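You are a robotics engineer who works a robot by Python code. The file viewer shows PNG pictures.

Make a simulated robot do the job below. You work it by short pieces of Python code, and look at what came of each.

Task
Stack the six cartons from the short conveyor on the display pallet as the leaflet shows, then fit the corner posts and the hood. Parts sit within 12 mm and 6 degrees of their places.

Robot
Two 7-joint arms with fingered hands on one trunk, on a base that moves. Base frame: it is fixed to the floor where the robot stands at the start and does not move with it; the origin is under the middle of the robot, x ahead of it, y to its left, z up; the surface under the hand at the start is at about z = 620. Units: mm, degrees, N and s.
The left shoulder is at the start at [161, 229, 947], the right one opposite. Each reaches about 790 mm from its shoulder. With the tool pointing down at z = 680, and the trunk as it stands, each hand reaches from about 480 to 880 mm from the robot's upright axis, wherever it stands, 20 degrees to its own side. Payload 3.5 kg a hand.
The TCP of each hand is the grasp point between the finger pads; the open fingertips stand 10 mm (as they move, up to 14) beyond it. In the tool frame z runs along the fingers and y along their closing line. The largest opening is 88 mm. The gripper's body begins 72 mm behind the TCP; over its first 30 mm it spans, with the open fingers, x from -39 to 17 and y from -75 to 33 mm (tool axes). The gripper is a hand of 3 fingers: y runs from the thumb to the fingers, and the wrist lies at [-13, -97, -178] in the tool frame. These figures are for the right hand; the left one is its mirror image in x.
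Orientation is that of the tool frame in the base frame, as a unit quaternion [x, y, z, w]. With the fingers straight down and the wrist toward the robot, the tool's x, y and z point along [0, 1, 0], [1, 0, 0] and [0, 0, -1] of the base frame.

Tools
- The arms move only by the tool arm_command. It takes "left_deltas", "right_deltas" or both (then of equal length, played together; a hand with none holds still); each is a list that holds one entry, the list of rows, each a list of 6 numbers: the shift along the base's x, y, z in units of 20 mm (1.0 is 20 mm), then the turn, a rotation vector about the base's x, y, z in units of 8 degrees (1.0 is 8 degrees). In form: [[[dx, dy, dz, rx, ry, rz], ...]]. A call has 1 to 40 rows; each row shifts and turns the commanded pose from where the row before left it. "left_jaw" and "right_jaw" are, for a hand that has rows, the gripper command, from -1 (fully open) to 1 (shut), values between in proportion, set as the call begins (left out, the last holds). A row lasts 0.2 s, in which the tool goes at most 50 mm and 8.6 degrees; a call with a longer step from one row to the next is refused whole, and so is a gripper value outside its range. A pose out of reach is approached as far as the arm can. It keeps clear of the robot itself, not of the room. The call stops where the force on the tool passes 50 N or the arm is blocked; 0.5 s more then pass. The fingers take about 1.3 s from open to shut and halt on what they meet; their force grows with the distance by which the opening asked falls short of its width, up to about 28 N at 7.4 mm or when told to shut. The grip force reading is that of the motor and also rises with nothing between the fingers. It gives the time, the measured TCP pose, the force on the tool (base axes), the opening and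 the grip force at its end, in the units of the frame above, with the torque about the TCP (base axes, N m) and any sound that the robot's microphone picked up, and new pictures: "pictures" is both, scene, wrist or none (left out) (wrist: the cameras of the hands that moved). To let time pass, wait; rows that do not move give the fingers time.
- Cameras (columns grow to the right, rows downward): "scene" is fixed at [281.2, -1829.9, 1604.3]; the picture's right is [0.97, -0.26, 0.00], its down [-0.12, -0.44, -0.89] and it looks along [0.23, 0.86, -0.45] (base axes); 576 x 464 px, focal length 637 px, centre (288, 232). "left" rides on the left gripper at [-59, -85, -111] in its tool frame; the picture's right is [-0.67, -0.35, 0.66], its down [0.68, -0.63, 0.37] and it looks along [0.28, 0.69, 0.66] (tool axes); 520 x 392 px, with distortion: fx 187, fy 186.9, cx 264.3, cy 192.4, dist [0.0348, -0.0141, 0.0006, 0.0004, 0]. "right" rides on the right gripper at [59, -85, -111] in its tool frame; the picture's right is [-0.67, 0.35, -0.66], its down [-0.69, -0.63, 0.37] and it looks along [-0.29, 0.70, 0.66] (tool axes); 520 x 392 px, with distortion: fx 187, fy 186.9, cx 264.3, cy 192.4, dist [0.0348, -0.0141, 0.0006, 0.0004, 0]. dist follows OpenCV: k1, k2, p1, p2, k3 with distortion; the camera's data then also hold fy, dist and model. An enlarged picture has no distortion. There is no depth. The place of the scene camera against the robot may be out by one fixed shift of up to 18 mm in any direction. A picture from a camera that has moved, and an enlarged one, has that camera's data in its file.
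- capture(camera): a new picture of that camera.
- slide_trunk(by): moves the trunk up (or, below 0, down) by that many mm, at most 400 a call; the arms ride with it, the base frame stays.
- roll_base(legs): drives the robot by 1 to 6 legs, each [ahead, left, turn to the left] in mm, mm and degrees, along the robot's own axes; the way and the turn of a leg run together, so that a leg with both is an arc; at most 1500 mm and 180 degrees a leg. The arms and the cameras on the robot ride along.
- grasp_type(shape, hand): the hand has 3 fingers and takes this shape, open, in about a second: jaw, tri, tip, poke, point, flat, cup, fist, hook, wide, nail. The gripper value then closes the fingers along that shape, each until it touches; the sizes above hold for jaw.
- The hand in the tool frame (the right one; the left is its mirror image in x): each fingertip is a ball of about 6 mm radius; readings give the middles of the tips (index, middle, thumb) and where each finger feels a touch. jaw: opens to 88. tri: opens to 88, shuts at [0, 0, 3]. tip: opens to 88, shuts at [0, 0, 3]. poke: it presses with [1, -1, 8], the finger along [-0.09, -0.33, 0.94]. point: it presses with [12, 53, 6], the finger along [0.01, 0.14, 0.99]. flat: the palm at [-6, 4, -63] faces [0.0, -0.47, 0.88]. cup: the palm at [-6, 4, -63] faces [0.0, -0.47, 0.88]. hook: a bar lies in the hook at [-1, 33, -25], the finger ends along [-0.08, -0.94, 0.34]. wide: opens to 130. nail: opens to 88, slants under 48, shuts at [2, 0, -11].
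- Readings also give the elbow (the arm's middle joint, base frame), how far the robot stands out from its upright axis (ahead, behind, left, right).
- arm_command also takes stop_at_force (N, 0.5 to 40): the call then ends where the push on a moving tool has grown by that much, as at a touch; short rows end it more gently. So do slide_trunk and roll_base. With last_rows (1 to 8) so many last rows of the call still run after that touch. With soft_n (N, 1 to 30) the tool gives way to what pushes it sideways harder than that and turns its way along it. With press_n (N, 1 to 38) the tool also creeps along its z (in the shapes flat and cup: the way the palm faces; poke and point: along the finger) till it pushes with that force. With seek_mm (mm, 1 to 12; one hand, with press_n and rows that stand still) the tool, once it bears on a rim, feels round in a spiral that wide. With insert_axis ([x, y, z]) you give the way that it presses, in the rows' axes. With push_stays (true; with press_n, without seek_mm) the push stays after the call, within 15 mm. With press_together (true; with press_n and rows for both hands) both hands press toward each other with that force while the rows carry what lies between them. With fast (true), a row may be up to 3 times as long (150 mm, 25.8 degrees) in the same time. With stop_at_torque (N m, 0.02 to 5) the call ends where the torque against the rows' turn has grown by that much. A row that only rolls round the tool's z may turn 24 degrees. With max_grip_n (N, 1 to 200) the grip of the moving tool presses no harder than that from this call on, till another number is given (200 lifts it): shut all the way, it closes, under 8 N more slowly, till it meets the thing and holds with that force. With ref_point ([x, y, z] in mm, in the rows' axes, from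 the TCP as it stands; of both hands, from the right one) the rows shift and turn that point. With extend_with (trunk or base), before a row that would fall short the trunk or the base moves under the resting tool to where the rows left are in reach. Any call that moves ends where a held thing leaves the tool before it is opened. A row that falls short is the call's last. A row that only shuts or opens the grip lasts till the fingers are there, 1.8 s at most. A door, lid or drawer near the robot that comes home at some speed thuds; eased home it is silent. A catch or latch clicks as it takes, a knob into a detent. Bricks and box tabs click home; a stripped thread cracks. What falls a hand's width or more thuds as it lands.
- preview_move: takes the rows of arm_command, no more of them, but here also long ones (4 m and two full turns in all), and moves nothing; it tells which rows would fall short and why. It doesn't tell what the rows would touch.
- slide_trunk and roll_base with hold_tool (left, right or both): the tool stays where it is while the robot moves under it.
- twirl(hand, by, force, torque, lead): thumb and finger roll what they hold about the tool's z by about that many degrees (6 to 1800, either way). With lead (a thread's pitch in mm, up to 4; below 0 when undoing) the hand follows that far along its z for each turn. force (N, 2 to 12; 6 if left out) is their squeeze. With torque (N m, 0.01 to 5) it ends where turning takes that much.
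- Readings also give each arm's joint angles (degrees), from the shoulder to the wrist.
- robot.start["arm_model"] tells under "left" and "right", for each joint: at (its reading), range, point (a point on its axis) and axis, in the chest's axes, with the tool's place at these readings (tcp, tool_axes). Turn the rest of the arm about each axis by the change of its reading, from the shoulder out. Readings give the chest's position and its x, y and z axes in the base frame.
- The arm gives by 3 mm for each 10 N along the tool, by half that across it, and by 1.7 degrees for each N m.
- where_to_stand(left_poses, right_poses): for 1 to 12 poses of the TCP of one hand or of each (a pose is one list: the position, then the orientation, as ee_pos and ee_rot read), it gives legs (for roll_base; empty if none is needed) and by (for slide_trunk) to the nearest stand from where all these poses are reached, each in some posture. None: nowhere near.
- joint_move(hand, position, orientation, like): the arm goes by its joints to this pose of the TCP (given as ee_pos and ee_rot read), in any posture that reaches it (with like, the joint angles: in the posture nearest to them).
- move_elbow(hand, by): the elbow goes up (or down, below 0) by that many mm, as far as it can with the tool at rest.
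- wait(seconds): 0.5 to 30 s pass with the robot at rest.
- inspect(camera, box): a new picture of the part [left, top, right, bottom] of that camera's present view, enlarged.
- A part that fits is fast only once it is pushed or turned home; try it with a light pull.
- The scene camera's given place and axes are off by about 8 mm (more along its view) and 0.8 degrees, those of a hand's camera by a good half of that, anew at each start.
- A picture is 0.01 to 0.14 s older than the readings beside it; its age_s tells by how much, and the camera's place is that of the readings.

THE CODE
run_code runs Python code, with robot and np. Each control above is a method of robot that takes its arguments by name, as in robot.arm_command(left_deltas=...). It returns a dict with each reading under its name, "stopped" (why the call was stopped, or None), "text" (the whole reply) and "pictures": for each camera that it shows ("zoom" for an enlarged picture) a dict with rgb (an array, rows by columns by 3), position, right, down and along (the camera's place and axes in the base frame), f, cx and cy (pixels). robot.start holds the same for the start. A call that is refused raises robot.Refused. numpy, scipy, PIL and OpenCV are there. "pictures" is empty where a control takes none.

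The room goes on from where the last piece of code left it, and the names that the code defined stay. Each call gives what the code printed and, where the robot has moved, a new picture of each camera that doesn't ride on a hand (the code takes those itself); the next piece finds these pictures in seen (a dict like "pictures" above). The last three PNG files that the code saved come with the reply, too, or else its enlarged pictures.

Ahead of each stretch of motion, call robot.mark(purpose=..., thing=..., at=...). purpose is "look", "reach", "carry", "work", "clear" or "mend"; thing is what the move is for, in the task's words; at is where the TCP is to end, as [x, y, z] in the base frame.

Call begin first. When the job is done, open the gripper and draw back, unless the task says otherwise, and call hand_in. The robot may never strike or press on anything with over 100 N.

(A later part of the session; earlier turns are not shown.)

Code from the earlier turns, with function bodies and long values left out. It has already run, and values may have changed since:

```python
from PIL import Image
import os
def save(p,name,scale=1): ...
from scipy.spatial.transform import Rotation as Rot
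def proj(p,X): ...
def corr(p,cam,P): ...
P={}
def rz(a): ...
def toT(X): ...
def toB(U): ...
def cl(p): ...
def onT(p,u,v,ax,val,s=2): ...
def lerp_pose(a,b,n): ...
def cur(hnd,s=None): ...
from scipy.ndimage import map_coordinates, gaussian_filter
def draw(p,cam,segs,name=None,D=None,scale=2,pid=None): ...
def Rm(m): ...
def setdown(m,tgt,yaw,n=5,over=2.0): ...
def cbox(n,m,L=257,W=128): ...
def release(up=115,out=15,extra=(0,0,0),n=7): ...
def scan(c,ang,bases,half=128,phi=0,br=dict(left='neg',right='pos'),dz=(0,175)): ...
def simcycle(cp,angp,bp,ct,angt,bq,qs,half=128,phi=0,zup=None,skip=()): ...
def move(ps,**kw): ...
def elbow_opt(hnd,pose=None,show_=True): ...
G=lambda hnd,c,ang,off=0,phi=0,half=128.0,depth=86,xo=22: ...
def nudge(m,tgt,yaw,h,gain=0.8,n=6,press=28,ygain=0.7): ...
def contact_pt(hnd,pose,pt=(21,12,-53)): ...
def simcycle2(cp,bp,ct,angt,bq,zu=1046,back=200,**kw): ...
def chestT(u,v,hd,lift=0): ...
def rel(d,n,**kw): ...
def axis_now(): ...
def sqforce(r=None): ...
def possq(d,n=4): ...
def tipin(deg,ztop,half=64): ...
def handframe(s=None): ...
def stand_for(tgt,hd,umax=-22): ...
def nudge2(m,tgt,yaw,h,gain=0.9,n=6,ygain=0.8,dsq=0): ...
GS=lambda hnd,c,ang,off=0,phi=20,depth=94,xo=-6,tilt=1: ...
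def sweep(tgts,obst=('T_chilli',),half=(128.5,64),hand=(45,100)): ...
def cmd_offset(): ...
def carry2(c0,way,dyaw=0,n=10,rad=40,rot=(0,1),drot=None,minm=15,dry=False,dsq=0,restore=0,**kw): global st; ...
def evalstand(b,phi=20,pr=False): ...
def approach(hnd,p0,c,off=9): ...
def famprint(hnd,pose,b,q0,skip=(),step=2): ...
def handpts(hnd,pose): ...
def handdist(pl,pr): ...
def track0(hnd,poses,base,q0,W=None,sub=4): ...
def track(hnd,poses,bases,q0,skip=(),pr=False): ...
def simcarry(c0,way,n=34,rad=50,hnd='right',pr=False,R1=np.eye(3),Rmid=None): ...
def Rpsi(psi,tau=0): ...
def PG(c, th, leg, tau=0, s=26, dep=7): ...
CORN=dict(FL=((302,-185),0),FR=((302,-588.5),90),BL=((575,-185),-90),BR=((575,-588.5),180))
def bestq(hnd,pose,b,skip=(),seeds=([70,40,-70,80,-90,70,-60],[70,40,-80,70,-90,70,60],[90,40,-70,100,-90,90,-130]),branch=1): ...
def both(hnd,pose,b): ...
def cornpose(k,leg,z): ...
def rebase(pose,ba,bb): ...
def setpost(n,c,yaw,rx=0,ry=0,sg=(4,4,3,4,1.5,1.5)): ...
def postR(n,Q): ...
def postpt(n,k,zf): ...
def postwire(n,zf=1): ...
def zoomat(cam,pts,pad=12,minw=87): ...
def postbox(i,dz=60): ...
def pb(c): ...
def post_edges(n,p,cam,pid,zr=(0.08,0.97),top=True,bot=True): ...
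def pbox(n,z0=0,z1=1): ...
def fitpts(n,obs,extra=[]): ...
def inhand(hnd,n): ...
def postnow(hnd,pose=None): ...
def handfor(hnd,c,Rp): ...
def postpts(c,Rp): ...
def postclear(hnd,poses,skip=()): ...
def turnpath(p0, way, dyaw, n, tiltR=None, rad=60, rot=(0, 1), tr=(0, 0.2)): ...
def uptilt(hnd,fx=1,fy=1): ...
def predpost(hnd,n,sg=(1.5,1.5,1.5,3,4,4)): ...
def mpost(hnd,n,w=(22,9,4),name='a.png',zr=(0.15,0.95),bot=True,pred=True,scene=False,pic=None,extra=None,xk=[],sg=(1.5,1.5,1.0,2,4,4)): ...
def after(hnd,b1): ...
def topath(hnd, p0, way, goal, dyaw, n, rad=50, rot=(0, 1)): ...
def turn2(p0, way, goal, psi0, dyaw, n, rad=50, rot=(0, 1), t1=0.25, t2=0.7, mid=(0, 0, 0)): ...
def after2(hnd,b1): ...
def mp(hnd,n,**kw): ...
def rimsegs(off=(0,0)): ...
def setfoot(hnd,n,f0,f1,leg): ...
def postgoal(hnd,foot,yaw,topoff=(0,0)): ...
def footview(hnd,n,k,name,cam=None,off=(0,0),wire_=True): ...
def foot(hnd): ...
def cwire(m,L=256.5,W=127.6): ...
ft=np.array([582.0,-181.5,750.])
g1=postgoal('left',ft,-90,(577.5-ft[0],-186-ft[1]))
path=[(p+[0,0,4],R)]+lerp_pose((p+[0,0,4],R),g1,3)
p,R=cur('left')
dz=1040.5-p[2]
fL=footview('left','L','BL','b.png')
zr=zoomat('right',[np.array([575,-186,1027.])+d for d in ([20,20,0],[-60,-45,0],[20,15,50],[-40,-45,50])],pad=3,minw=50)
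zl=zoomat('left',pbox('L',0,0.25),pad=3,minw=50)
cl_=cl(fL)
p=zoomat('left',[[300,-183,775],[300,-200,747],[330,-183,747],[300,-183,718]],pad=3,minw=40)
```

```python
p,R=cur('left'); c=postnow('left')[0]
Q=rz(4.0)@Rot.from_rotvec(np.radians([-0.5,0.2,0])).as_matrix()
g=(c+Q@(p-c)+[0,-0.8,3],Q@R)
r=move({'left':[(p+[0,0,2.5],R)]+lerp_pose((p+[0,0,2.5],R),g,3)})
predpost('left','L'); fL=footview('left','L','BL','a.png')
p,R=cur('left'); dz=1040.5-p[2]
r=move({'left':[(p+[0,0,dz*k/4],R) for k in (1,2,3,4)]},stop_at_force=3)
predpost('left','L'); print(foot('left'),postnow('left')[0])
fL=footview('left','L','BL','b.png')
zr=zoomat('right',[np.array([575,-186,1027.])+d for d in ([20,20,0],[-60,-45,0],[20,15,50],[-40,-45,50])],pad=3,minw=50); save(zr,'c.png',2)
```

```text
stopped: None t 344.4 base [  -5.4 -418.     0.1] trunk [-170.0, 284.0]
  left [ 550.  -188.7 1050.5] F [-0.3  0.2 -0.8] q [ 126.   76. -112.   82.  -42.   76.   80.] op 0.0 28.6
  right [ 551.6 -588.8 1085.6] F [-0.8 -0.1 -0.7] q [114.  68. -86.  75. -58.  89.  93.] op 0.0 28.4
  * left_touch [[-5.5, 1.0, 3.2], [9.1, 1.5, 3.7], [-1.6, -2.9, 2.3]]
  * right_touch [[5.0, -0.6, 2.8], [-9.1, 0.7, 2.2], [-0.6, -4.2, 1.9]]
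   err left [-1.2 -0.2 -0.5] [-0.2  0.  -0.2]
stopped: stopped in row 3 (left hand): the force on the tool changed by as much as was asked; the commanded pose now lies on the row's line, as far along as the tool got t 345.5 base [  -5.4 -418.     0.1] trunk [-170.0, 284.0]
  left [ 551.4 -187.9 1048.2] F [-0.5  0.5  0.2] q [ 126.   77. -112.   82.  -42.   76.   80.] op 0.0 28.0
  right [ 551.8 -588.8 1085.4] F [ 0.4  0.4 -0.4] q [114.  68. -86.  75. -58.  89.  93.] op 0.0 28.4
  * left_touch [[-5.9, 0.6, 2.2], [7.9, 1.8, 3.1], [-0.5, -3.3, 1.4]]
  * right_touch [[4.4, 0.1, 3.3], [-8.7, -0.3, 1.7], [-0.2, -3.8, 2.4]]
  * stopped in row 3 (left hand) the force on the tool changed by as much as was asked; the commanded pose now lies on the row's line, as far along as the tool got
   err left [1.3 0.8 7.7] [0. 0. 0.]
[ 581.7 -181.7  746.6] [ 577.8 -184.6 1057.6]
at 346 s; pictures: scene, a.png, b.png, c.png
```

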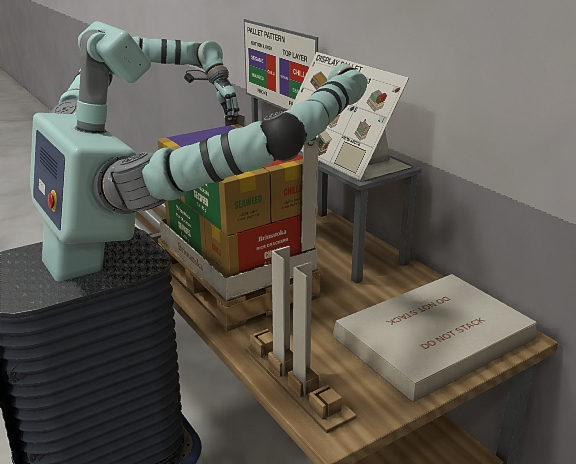

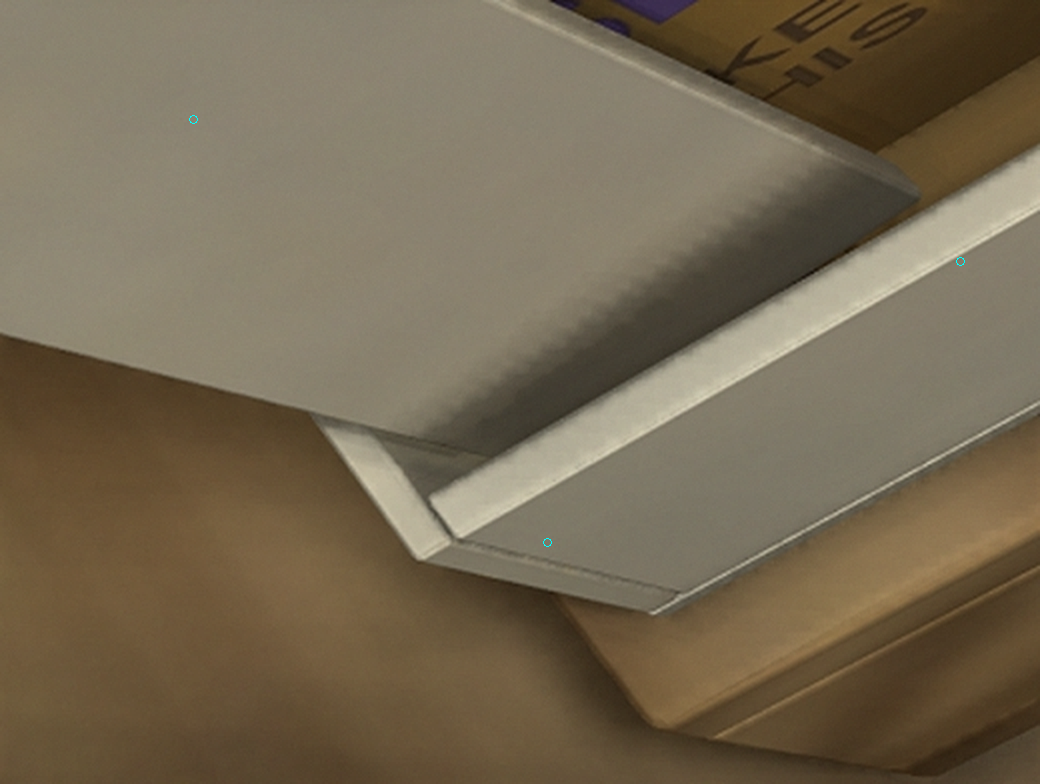

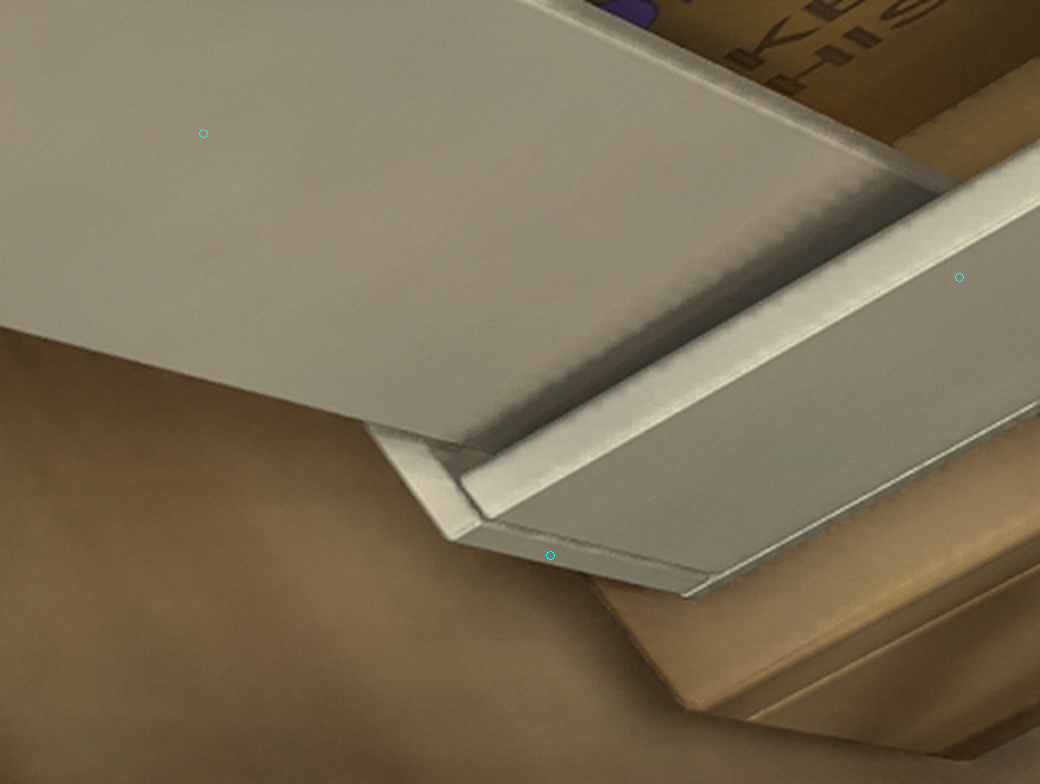

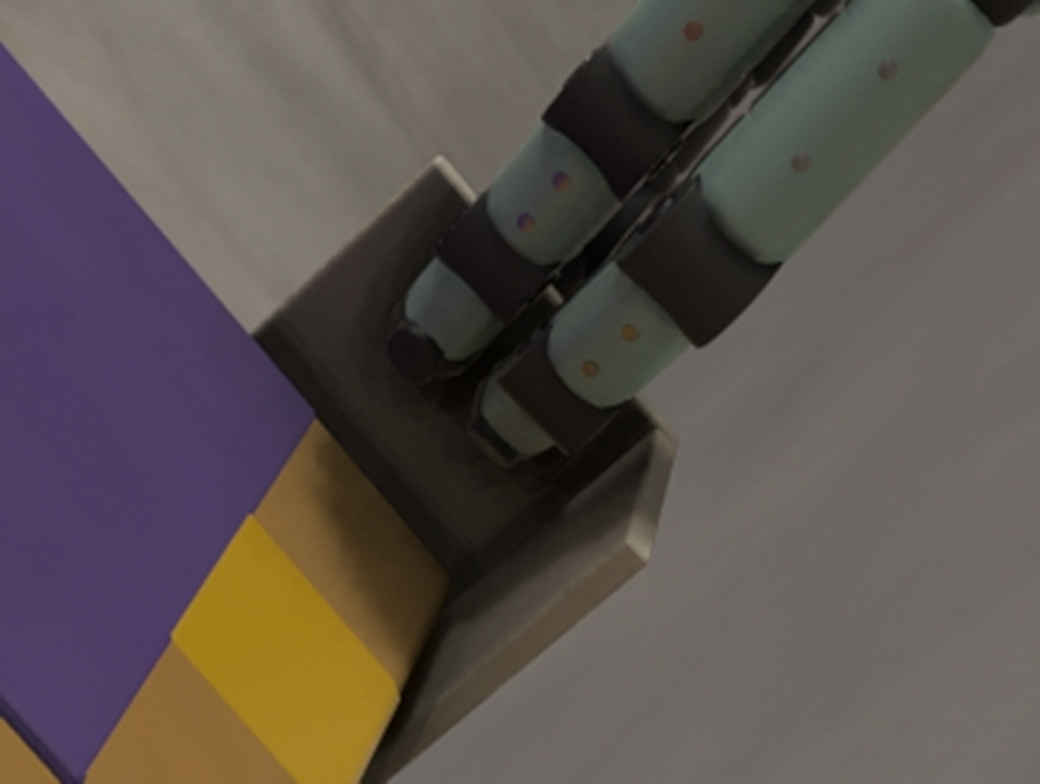

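```python
p,R=cur('left'); c=postnow('left')[0]
Q=Rot.from_rotvec(np.radians([1.3,0,0])).as_matrix()
g=(c+Q@(p-c)+[0.3,0.5,3],Q@R)
r=move({'left':[(p+[0,0,2.5],R)]+lerp_pose((p+[0,0,2.5],R),g,3)})
predpost('left','L'); print(foot('left'),postnow('left')[0]); fL=footview('left','L','BL','a.png')
zr=zoomat('right',[np.array([575,-186,1027.])+d for d in ([20,20,0],[-60,-45,0],[20,15,50],[-40,-45,50])],pad=3,minw=50); save(zr,'c.png',2)
```

```text
stopped: None t 346.6 base [  -5.4 -418.     0.1] trunk [-170.0, 284.0]
  left [ 552.6 -187.8 1050.4] F [0.  0.  0.3] q [ 126.   76. -112.   82.  -43.   77.   80.] op 0.0 28.1
  right [ 551.8 -588.9 1085.5] F [-0.3  0.9 -1.3] q [114.  68. -86.  75. -58.  89.  93.] op 0.0 28.5
  * left_touch [[-5.5, 2.1, 3.0], [7.3, 0.5, 3.3], [-0.8, -3.5, 1.8]]
  * right_touch [[4.8, 0.2, 2.4], [-8.7, 0.7, 2.5], [0.1, -4.1, 1.8]]
   err left [ 0.9 -0.6 -0.7] [-0.3 -0.  -0.1]
[ 583.1 -176.2  749. ] [ 579.  -184.7 1059.8]
at 347 s; pictures: scene, a.png, c.png
```

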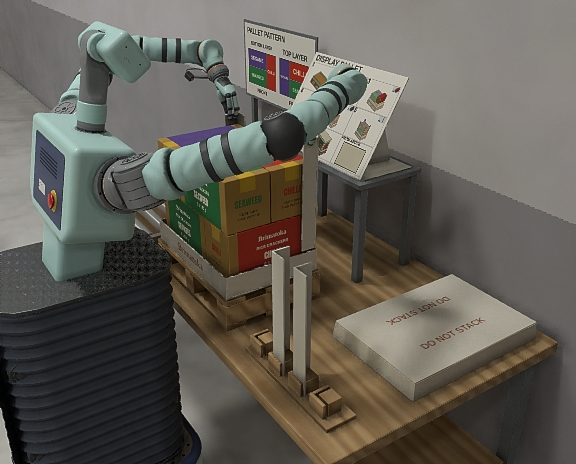

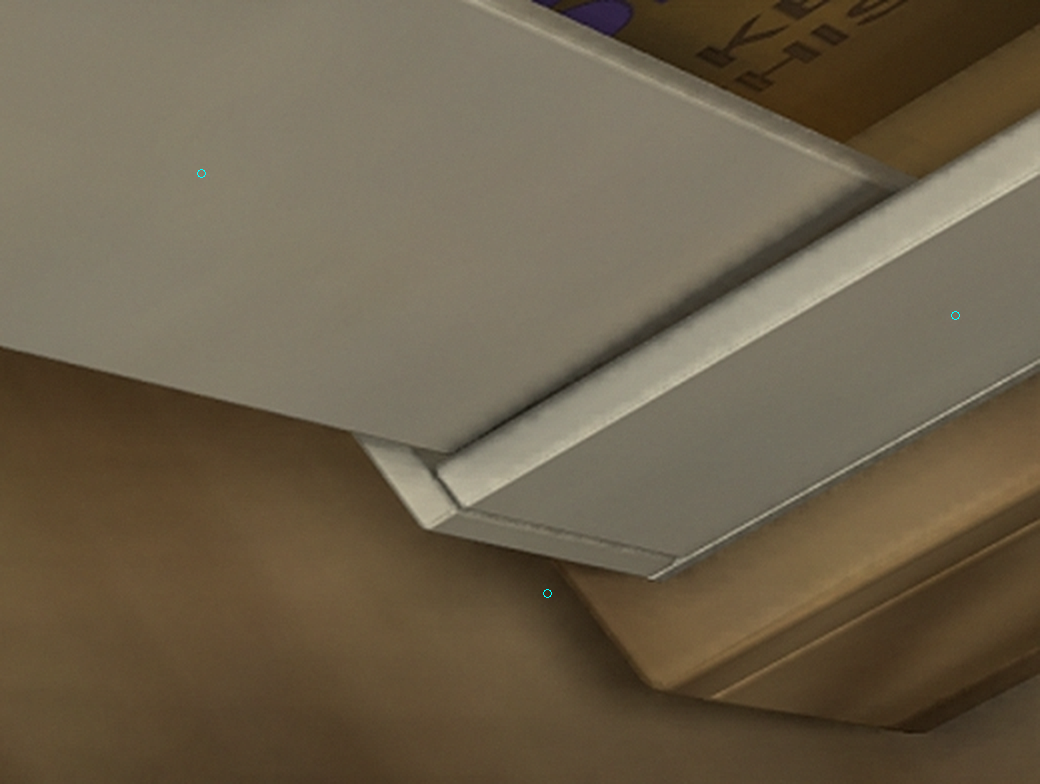

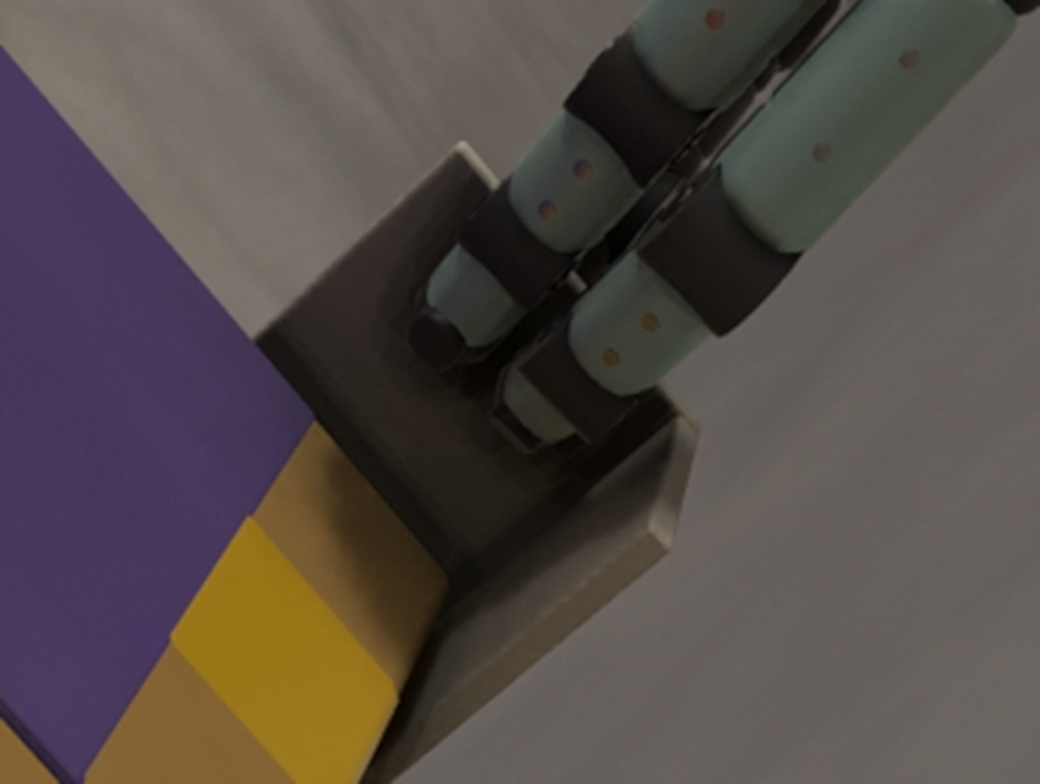

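```python
p,R=cur('left'); dz=1040.5-p[2]
r=move({'left':[(p+[0,0,dz*k/5],R) for k in (1,2,3,4,5)]},stop_at_force=4)
predpost('left','L'); print(foot('left'),postnow('left')[0])
fL=footview('left','L','BL','b.png')
zr=zoomat('right',[np.array([575,-186,1027.])+d for d in ([20,20,0],[-60,-45,0],[20,15,50],[-40,-45,50])],pad=3,minw=50); save(zr,'c.png',2)
```

```text
stopped: stopped in row 4 (left hand): the force on the tool changed by as much as was asked; the commanded pose now lies on the row's line, as far along as the tool got t 347.9 base [  -5.4 -418.     0.1] trunk [-170.0, 284.0]
  left [ 552.6 -186.7 1047.1] F [-0.4 -0.4  0.5] q [ 126.   76. -112.   82.  -43.   76.   80.] op 0.0 28.2
  right [ 551.8 -588.8 1085.3] F [0.  0.3 0.3] q [114.  68. -86.  75. -58.  89.  93.] op 0.0 28.3
  * left_touch [[-5.8, 0.2, 3.1], [8.3, 1.0, 3.5], [-1.1, -3.0, 2.3]]
  * right_touch [[4.6, 0.2, 3.1], [-9.3, -0.3, 2.0], [0.0, -4.2, 2.4]]
  * stopped in row 4 (left hand) the force on the tool changed by as much as was asked; the commanded pose now lies on the row's line, as far along as the tool got
   err left [0.  1.  6.6] [-0.   0.   0.1]
[ 583.1 -175.1  745.7] [ 579.  -183.6 1056.5]
at 348 s; pictures: scene, b.png, c.png
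```

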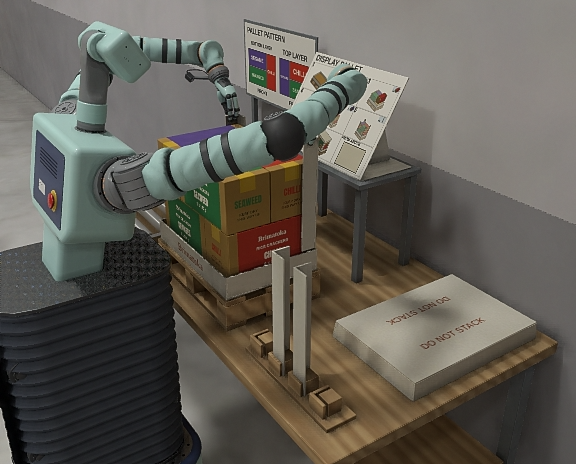

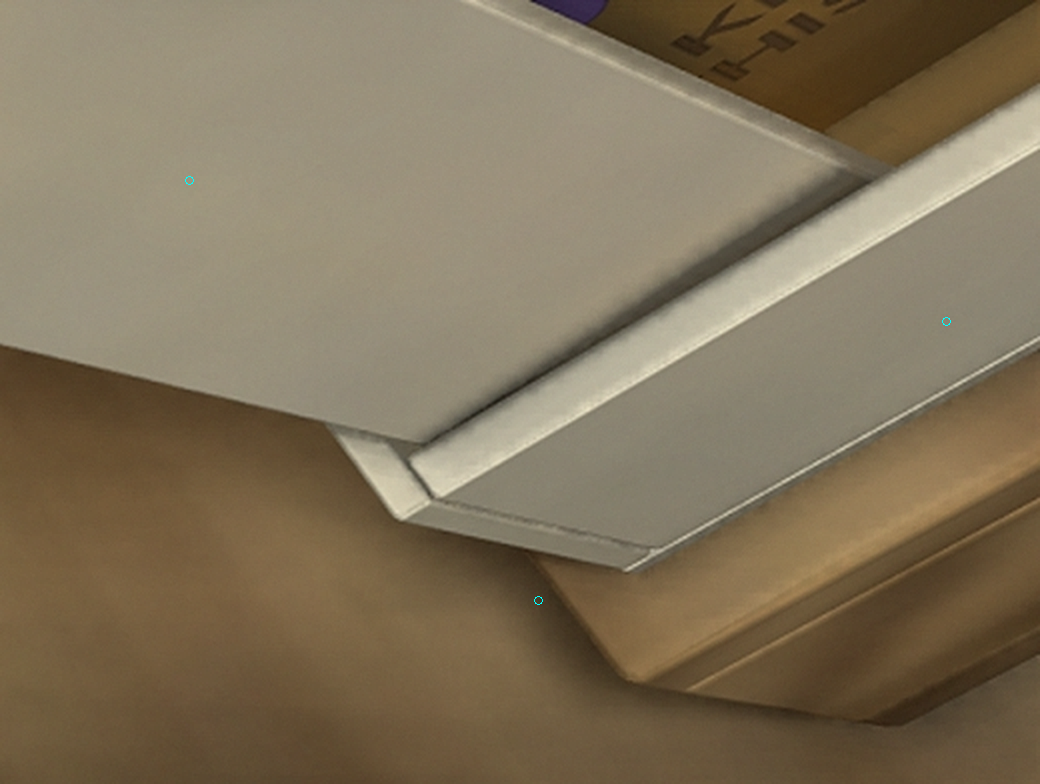

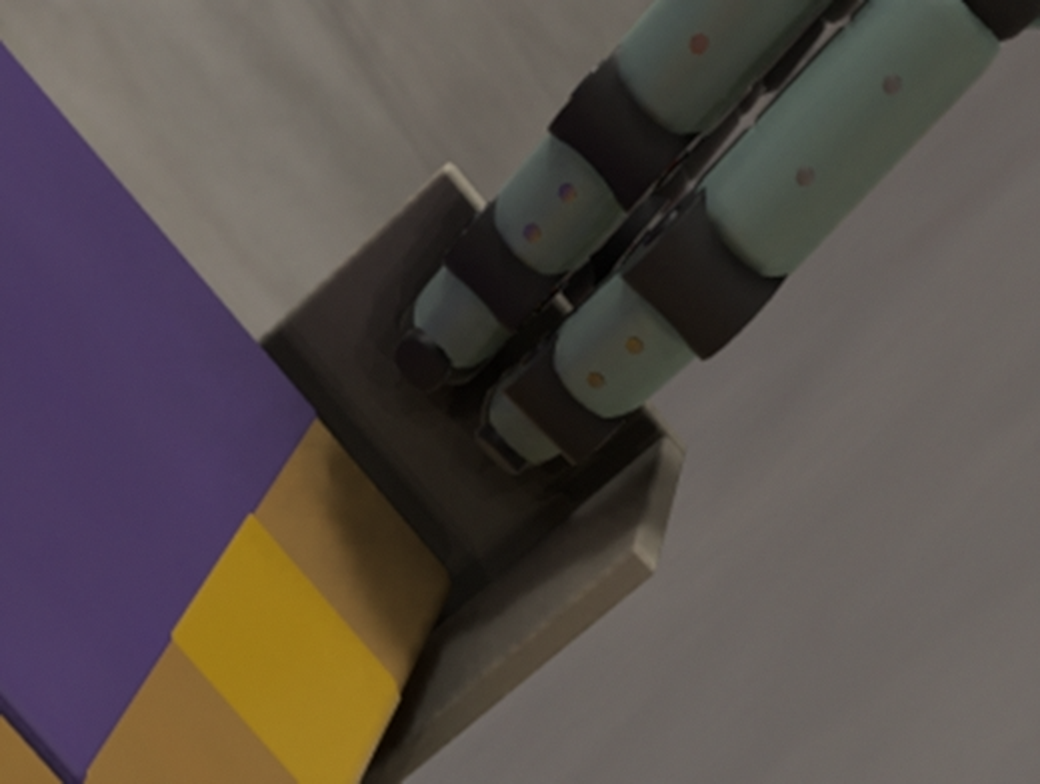

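```python
def ispic(x): return isinstance(x,dict) and 'rgb' in x and 'position' in x
allp={}
for k,v in list(globals().items()):
    if ispic(v): allp[k]=v
    elif isinstance(v,dict):
        for k2,v2 in v.items():
            if ispic(v2): allp[f'{k}.{k2}']=v2
            elif isinstance(v2,dict):
                for k3,v3 in v2.items():
                    if ispic(v3): allp[f'{k}.{k2}.{k3}']=v3
    elif isinstance(v,(list,tuple)):
        for i,v2 in enumerate(v[:400]):
            if ispic(v2): allp[f'{k}[{i}]']=v2
            elif isinstance(v2,tuple) and len(v2) and ispic(v2[0]): allp[f'{k}[{i}][0]']=v2[0]
seen_=set()
for k,v in allp.items():
    if id(v) in seen_: continue
    seen_.add(id(v))
    vis=[]
    for nm,(xy,th) in CORN.items():
        Xc=toB([*xy,760]); uv=proj(v,Xc)[0]; d=(Xc-np.array(v['position']))@np.array(v['along'])
        if d>0 and 0<uv[0]<v['rgb'].shape[1] and 0<uv[1]<v['rgb'].shape[0]: vis.append('%s %.1f'%(nm,v['f']/d))
    if vis: print(k,toT(v['position']).round(0),vis)
import glob,os; print(sorted(glob.glob('*.png'),key=os.path.getmtime)[:80])
```

```text
Traceback (most recent call last):
  File "code172", line 7, in <module>
    for k2,v2 in v.items():
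                 ~~~~~~~^^
RuntimeError: dictionary changed size during iteration
at 348 s; pictures: none, as the robot has not moved
```

```python
def listpics():
    out={}
    for k,v in list(globals().items()):
        if k=='allp' or k.startswith('__'): continue
        if ispic(v): out[k]=v
        elif isinstance(v,dict):
            for k2,v2 in list(v.items()):
                if ispic(v2): out[f'{k}.{k2}']=v2
                elif isinstance(v2,dict):
                    for k3,v3 in list(v2.items()):
                        if ispic(v3): out[f'{k}.{k2}.{k3}']=v3
        elif isinstance(v,(list,tuple)):
            for i,v2 in enumerate(v[:400]):
                if ispic(v2): out[f'{k}[{i}]']=v2
                elif isinstance(v2,tuple) and len(v2) and ispic(v2[0]): out[f'{k}[{i}][0]']=v2[0]
    return out
allp=listpics(); seen_=set()
for k,v in allp.items():
    if id(v) in seen_: continue
    seen_.add(id(v)); vis=[]
    for nm,(xy,th) in CORN.items():
        Xc=toB([*xy,760]); uv=proj(v,Xc)[0]; d=(Xc-np.array(v['position']))@np.array(v['along'])
        if d>0 and 0<uv[0]<v['rgb'].shape[1] and 0<uv[1]<v['rgb'].shape[0]: vis.append('%s %.1f'%(nm,v['f']/d))
    if vis: print(k,toT(v['position']).round(0),vis)
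import glob,os; fs=sorted(glob.glob('*.png'),key=os.path.getmtime); print(len(fs),fs[:60],os.getcwd())
```

```text
seen.scene [ -335. -1821.  1604.] ['FL 0.3', 'FR 0.4', 'BL 0.3', 'BR 0.4']
L0 [ 443. -172. 1232.] ['FR 1.0', 'BL 0.5', 'BR 0.5']
S0 [ -335. -1821.  1604.] ['FL 0.3', 'FR 0.4', 'BL 0.3', 'BR 0.4']
Zp [ -335. -1821.  1604.] ['FL 1.1', 'FR 1.3', 'BL 1.0', 'BR 1.2']
Zc [ -335. -1821.  1604.] ['FL 1.0', 'BL 0.9', 'BR 1.1']
Zq [ -335. -1821.  1604.] ['FR 0.9', 'BR 0.8']
ZL1 [ 443. -172. 1232.] ['BL 0.9']
ZL2 [ 443. -172. 1232.] ['BL 0.7', 'BR 0.8']
ZR1 [ 187. -361. 1131.] ['FR 0.6', 'BL 0.7', 'BR 0.4']
v.seen.scene [ -335. -1821.  1604.] ['FL 0.3', 'FR 0.4', 'BL 0.3', 'BR 0.4']
v.Z1 [ -335. -1821.  1604.] ['BL 3.0']
v.Z3 [ -335. -1821.  1604.] ['BR 2.2']
v.l [ 339.  166. 1509.] ['FL 0.4', 'FR 0.3', 'BL 0.3', 'BR 0.2']
v.R1 [ 188. -360. 1132.] ['FR 0.4', 'BL 0.5', 'BR 0.3']
v.Zv [ -335. -1821.  1604.] ['FL 1.1', 'FR 1.3']
v.S1 [ -335. -1821.  1604.] ['FL 0.3', 'FR 0.4', 'BL 0.3', 'BR 0.4']
v.Zw [ -335. -1821.  1604.] ['FL 0.6', 'BL 0.6', 'BR 0.7']
v.Zd [ -335. -1821.  1604.] ['FL 1.2', 'BL 1.1']
v.Ze [ -335. -1821.  1604.] ['FL 0.5', 'FR 0.6', 'BL 0.5', 'BR 0.5']
v.PICS[4][0] [ 544.  252. 1053.] ['FL 1.0']
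v.PICS[6][0] [ 284.  253. 1056.] ['FL 1.2', 'BL 0.9']
v.prr [ 402. -429. 1098.] ['FL 0.5', 'FR 0.6', 'BL 0.6']
v.pc [ -330. -1824.  1599.] ['FL 1.0', 'FR 1.2', 'BL 0.9', 'BR 1.1']
v.pz0 [ -335. -1821.  1604.] ['FL 1.0', 'BL 1.0', 'BR 1.1']
v.O[0][0] [ 550. -199. 1072.] ['FL 0.5', 'FR 0.4', 'BL 0.7', 'BR 0.5']
v.O[3][0] [ 549. -442. 1082.] ['FL 0.4', 'FR 0.5', 'BL 0.5', 'BR 0.7']
v.pr2 [ 498. -500. 1128.] ['FL 0.4', 'FR 0.5', 'BL 0.4', 'BR 0.7']
v.ZRt [ 498. -500. 1128.] ['FL 0.6', 'FR 0.8', 'BL 0.6', 'BR 1.0']
v.ZLt [ 552. -200. 1072.] ['FL 0.7', 'FR 0.6', 'BL 0.9', 'BR 0.7']
v.ZSt [ -335. -1821.  1604.] ['FL 1.1', 'FR 1.3', 'BL 1.0', 'BR 1.2']
v.pS_ [ -335. -1821.  1604.] ['FR 0.9', 'BL 0.7', 'BR 0.8']
v.pL_ [ 314.  146. 1202.] ['FL 0.9', 'BL 0.8']
v.obs[0][0] [ -330. -1824.  1599.] ['BR 1.6']
v.obs[2][0] [ 355. -887. 1347.] ['FR 0.9']
v.zs [ -335. -1821.  1604.] ['BL 1.2']
v.fL [ 480.  -94. 1143.] ['BL 5.2']
v.fR [ 495. -686. 1186.] ['BR 4.5']
v.fS [ -335. -1821.  1604.] ['BR 3.5']
v.cl_ [ 491.  -95. 1145.] ['BL 5.4']
v.cr_ [ 498. -681. 1183.] ['BR 4.6']
v.cs_ [ -330. -1824.  1599.] ['BR 3.5']
v.c2 [ 498. -681. 1183.] ['BL 1.0']
v.c3 [ -330. -1824.  1599.] ['BL 1.2']
v.z1 [ -335. -1821.  1604.] ['FR 1.8', 'BL 1.4', 'BR 1.6']
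v.z2 [ 495. -686. 1186.] ['BL 0.6', 'BR 1.2']
11 ['leaf.png', 'pat.png', 'cart.png', 'l.png', 'r.png', 's.png', 'left.png', 'right.png', 'a.png', 'b.png', 'c.png'] /workdir/runs/start0
at 348 s; pictures: none, as the robot has not moved
```

```python
def crop(p,X,half_mm=45,size=400,cam=None,gain=1.5):
    Xc=toB(X); pc=corr(p,cam,P) if cam else p; uv=proj(pc,Xc)[0]; d=(Xc-np.array(p['position']))@np.array(p['along']); r=half_mm*p['f']/d
    im=Image.fromarray(np.clip(p['rgb']*gain,0,255).astype('uint8')); return im.transform((size,size),Image.EXTENT,(uv[0]-r,uv[1]-r,uv[0]+r,uv[1]+r),Image.BICUBIC)
def sheet(ims,name,cols=3):
    s=ims[0].width; W=Image.new('RGB',(s*cols,s*((len(ims)+cols-1)//cols)))
    for i,im in enumerate(ims): W.paste(im,(s*(i%cols),s*(i//cols)))
    W.save(name)
gp=lambda k:allp['v.'+k] if 'v.'+k in allp else allp[k]
save(gp('Z1'),'a.png',2); save(gp('ZLt'),'b.png',2)
sheet([crop(gp('ZL1'),[560,-195,755],cam='left'),crop(gp('ZLt'),[560,-195,755],cam='left'),crop(gp('ZRt'),[560,-578,755],cam='right'),crop(gp('ZRt'),[560,-195,755],cam='right'),crop(gp('ZRt'),[315,-578,755],cam='right'),crop(gp('ZLt'),[315,-195,755],cam='left')],'c.png')
```

```text
at 348 s; pictures: a.png, b.png, c.png
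```

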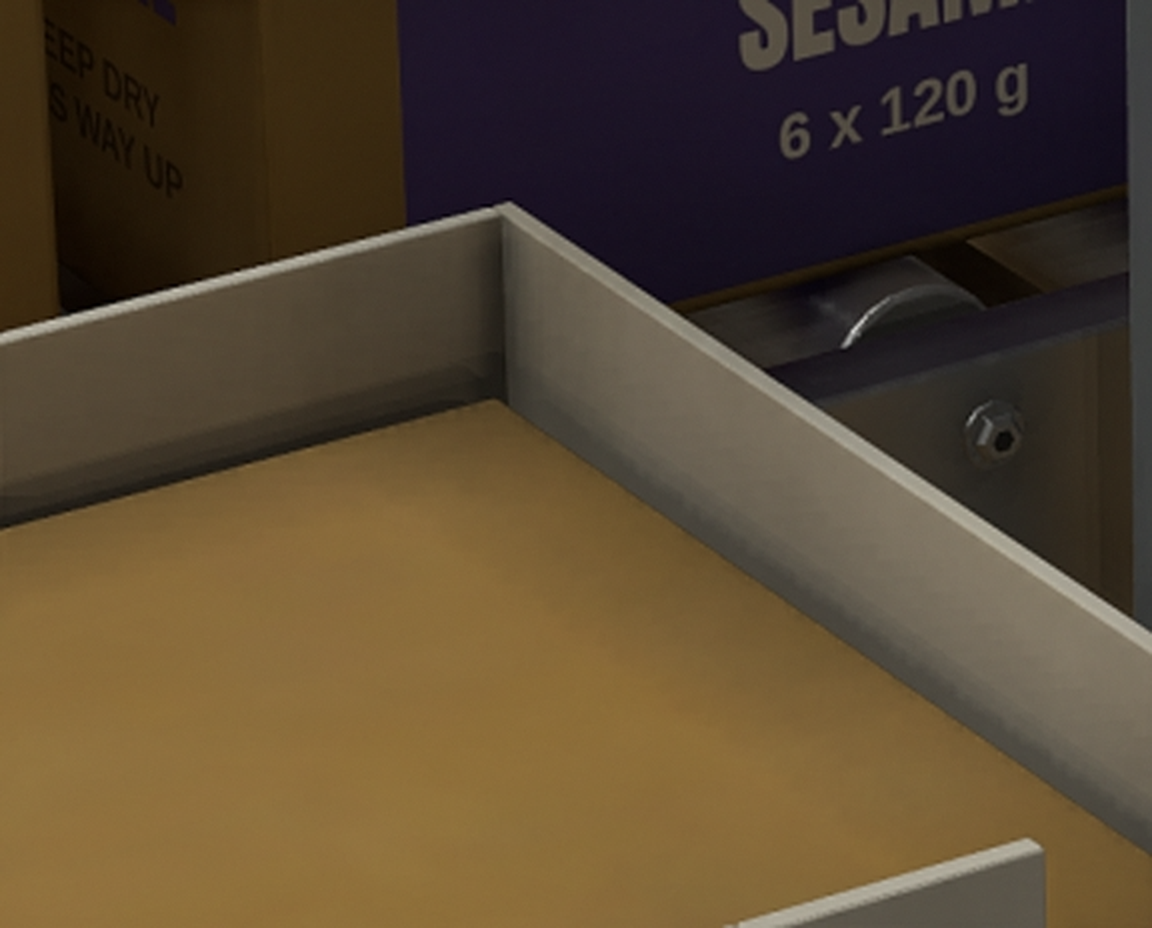

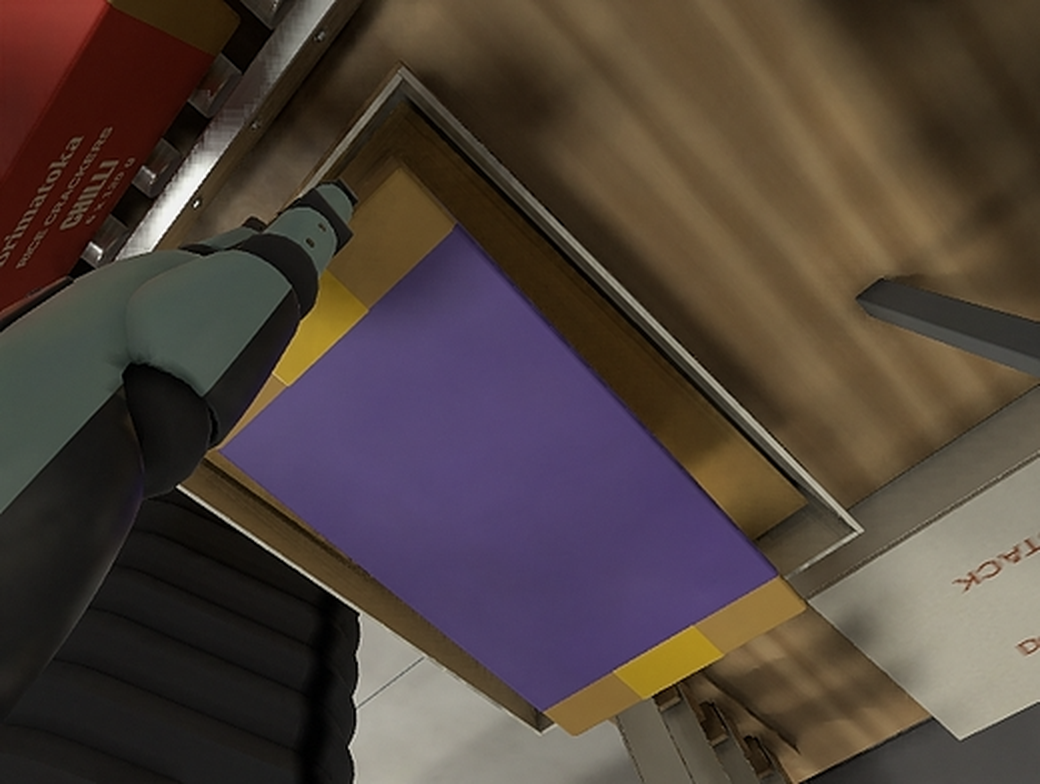

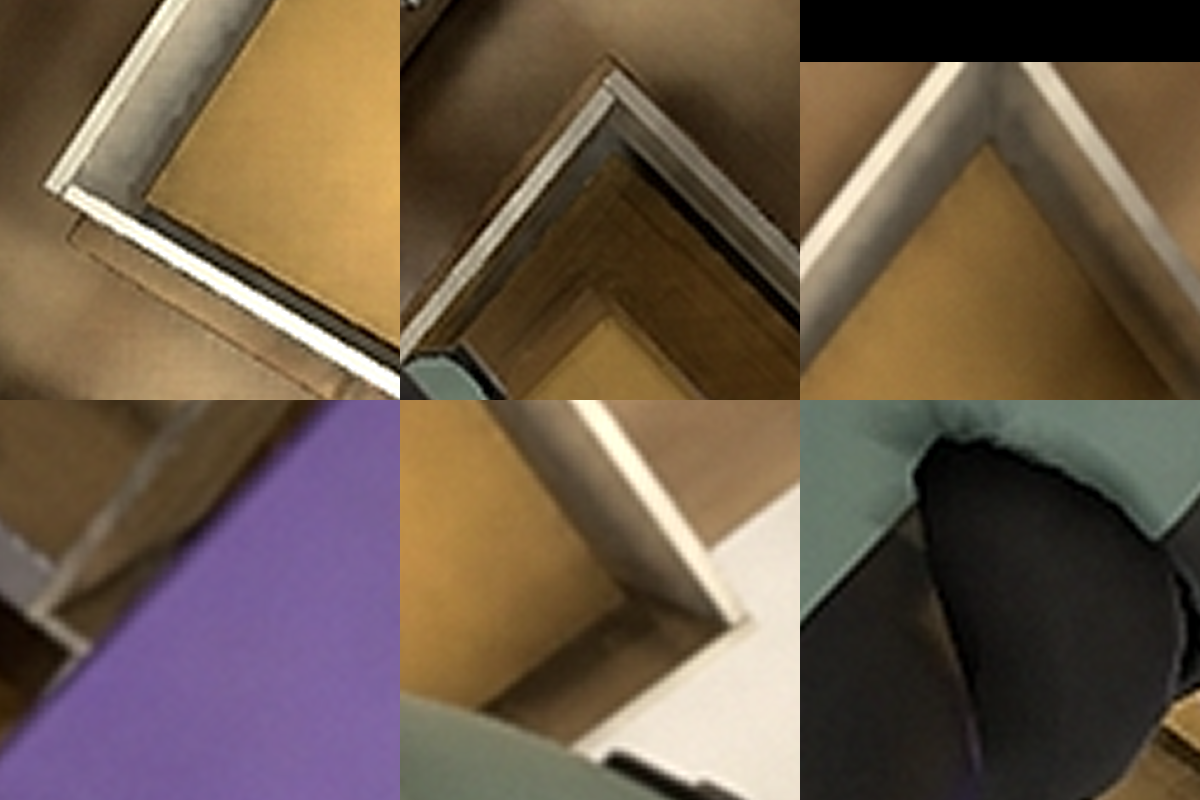

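```python
def leafpt(a,b):
    # a: 0 left .. 1 right, b: 0 bottom .. 1 top
    return np.array([722+(873-722)*b,-168-(592-168)*a,943+(1202-943)*b])
def rectify(p,cam,a0,a1,b0,b1,W=900):
    pc=corr(p,cam,P); Hh=int(W*(b1-b0)*300/((a1-a0)*424)); A_,B_=np.meshgrid(np.linspace(a0,a1,W),np.linspace(b1,b0,Hh))
    X_=np.stack([722+151*B_,-168-424*A_,943+259*B_],-1).reshape(-1,3); uv=proj(pc,toB(X_))
    out=np.stack([map_coordinates(p['rgb'][...,c].astype(float),[uv[:,1]-.5,uv[:,0]-.5],order=3,mode='nearest') for c in range(3)],-1).reshape(Hh,W,3)
    return Image.fromarray(np.clip(out*1.4,0,255).astype('uint8'))
for nm,(a0,a1,b0,b1) in (('a',(0.38,0.62,0.0,0.36)),('b',(0.06,0.30,0.0,0.36)),('c',(0.70,0.94,0.28,0.64))):
    p=zoomat('scene',[leafpt(a,b) for a in (a0,a1) for b in (b0,b1)],pad=1,minw=30); rectify(p,'scene',a0,a1,b0,b1).save(nm+'.png')
```

```text
at 348 s; pictures: a.png, b.png, c.png
```

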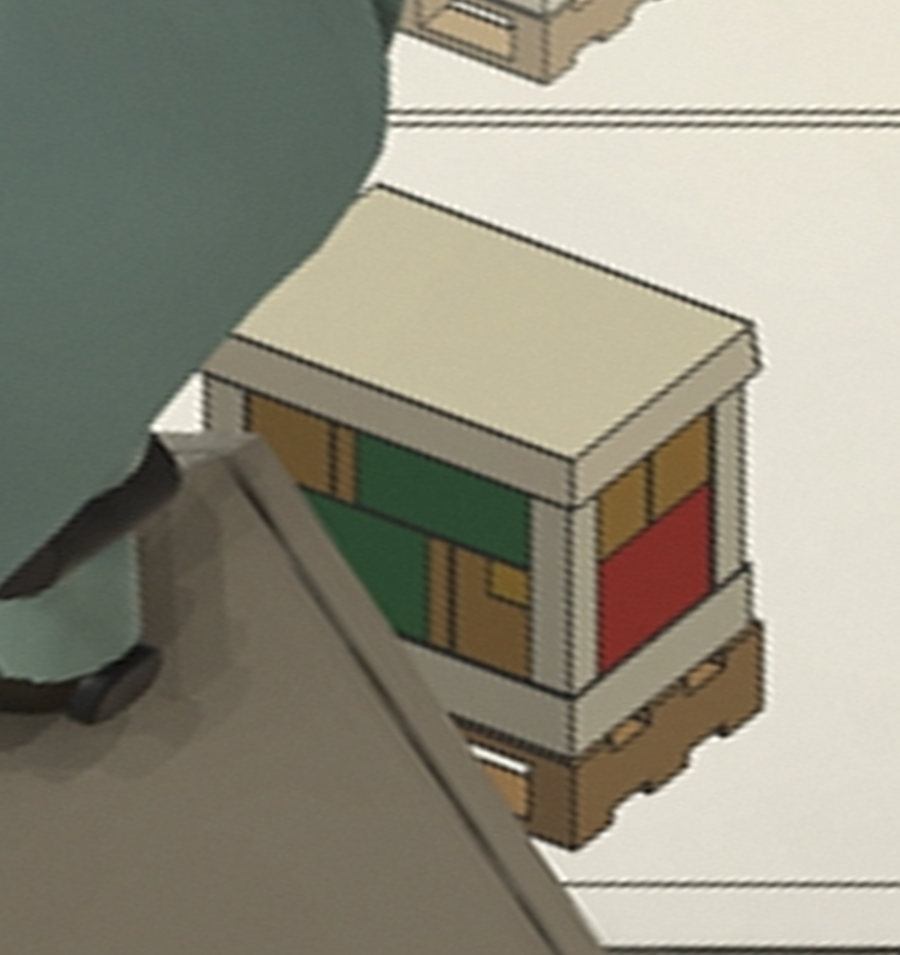

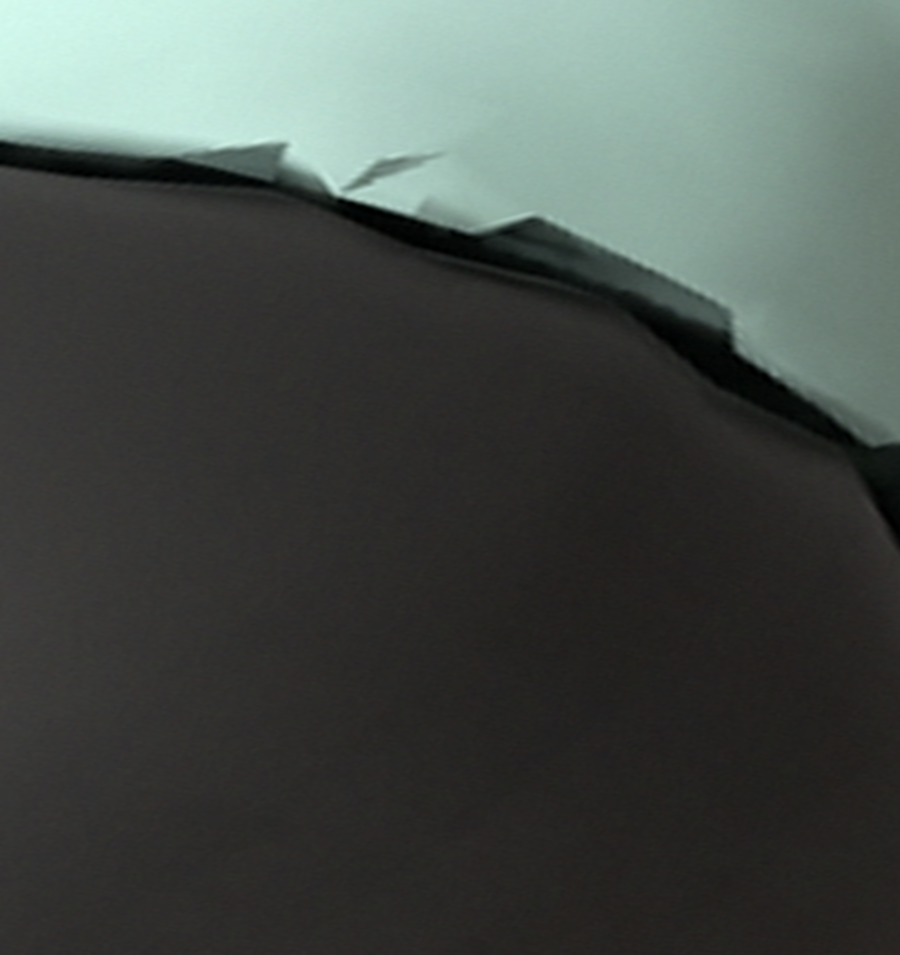

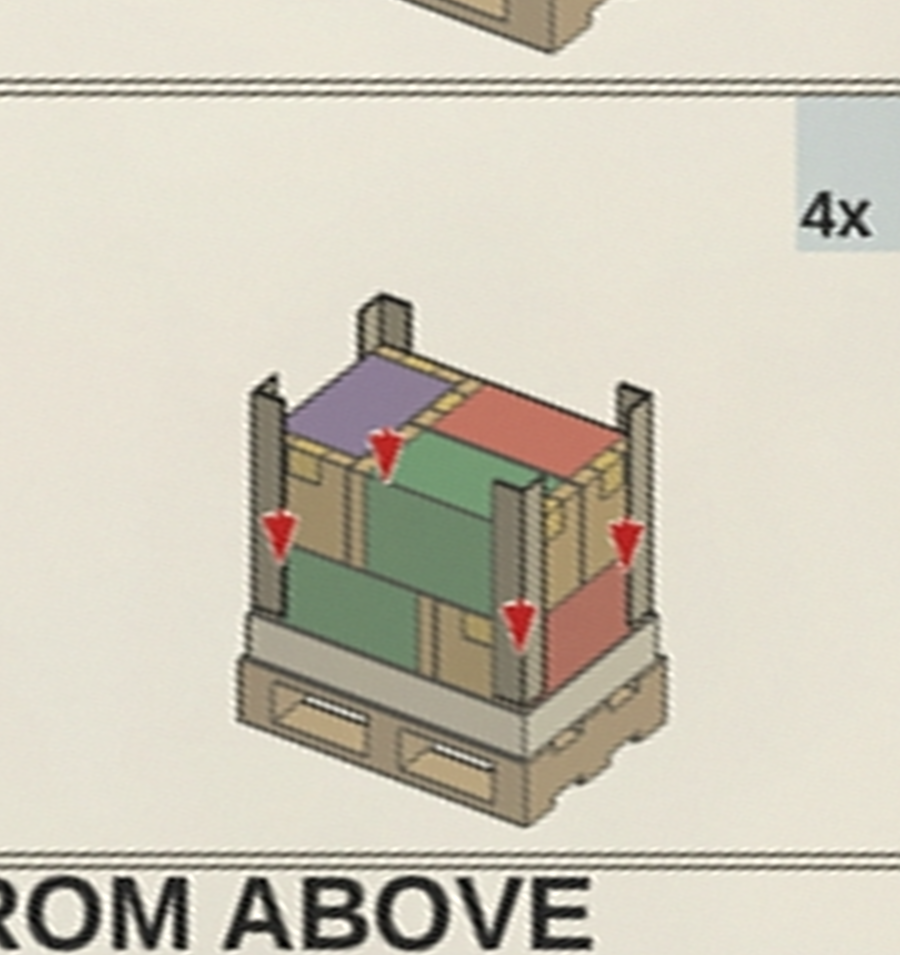

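```python
p,R=cur('left'); c=postnow('left')[0]
Q=rz(-2.0)
g=(c+Q@(p-c)+[-0.8,-0.8,2.5],Q@R)
r=move({'left':[(p+[0,0,2.5],R)]+lerp_pose((p+[0,0,2.5],R),g,2)})
predpost('left','L'); print(foot('left'),postnow('left')[0]); fL=footview('left','L','BL','a.png')
```

```text
stopped: None t 348.9 base [  -5.4 -418.     0.1] trunk [-170.0, 284.0]
  left [ 552.  -187.9 1050.3] F [-0.2 -0.3 -1.1] q [ 126.   76. -112.   81.  -44.   78.   78.] op 0.0 28.2
  right [ 551.7 -589.  1085.5] F [-0.2  0.2  0.1] q [114.  68. -86.  75. -58.  89.  93.] op 0.0 27.6
  * left_touch [[-7.1, 0.6, 2.7], [7.9, 0.5, 3.4], [-0.9, -2.9, 1.8]]
  * right_touch [[5.8, 1.5, 2.6], [-9.0, -0.1, 2.9], [0.3, -2.9, 1.7]]
   err left [ 0.3 -1.3  0.7] [ 0.4 -0.1  0.3]
[ 583.6 -175.   749. ] [ 578.5 -185.6 1059.8]
at 349 s; pictures: scene, a.png
```

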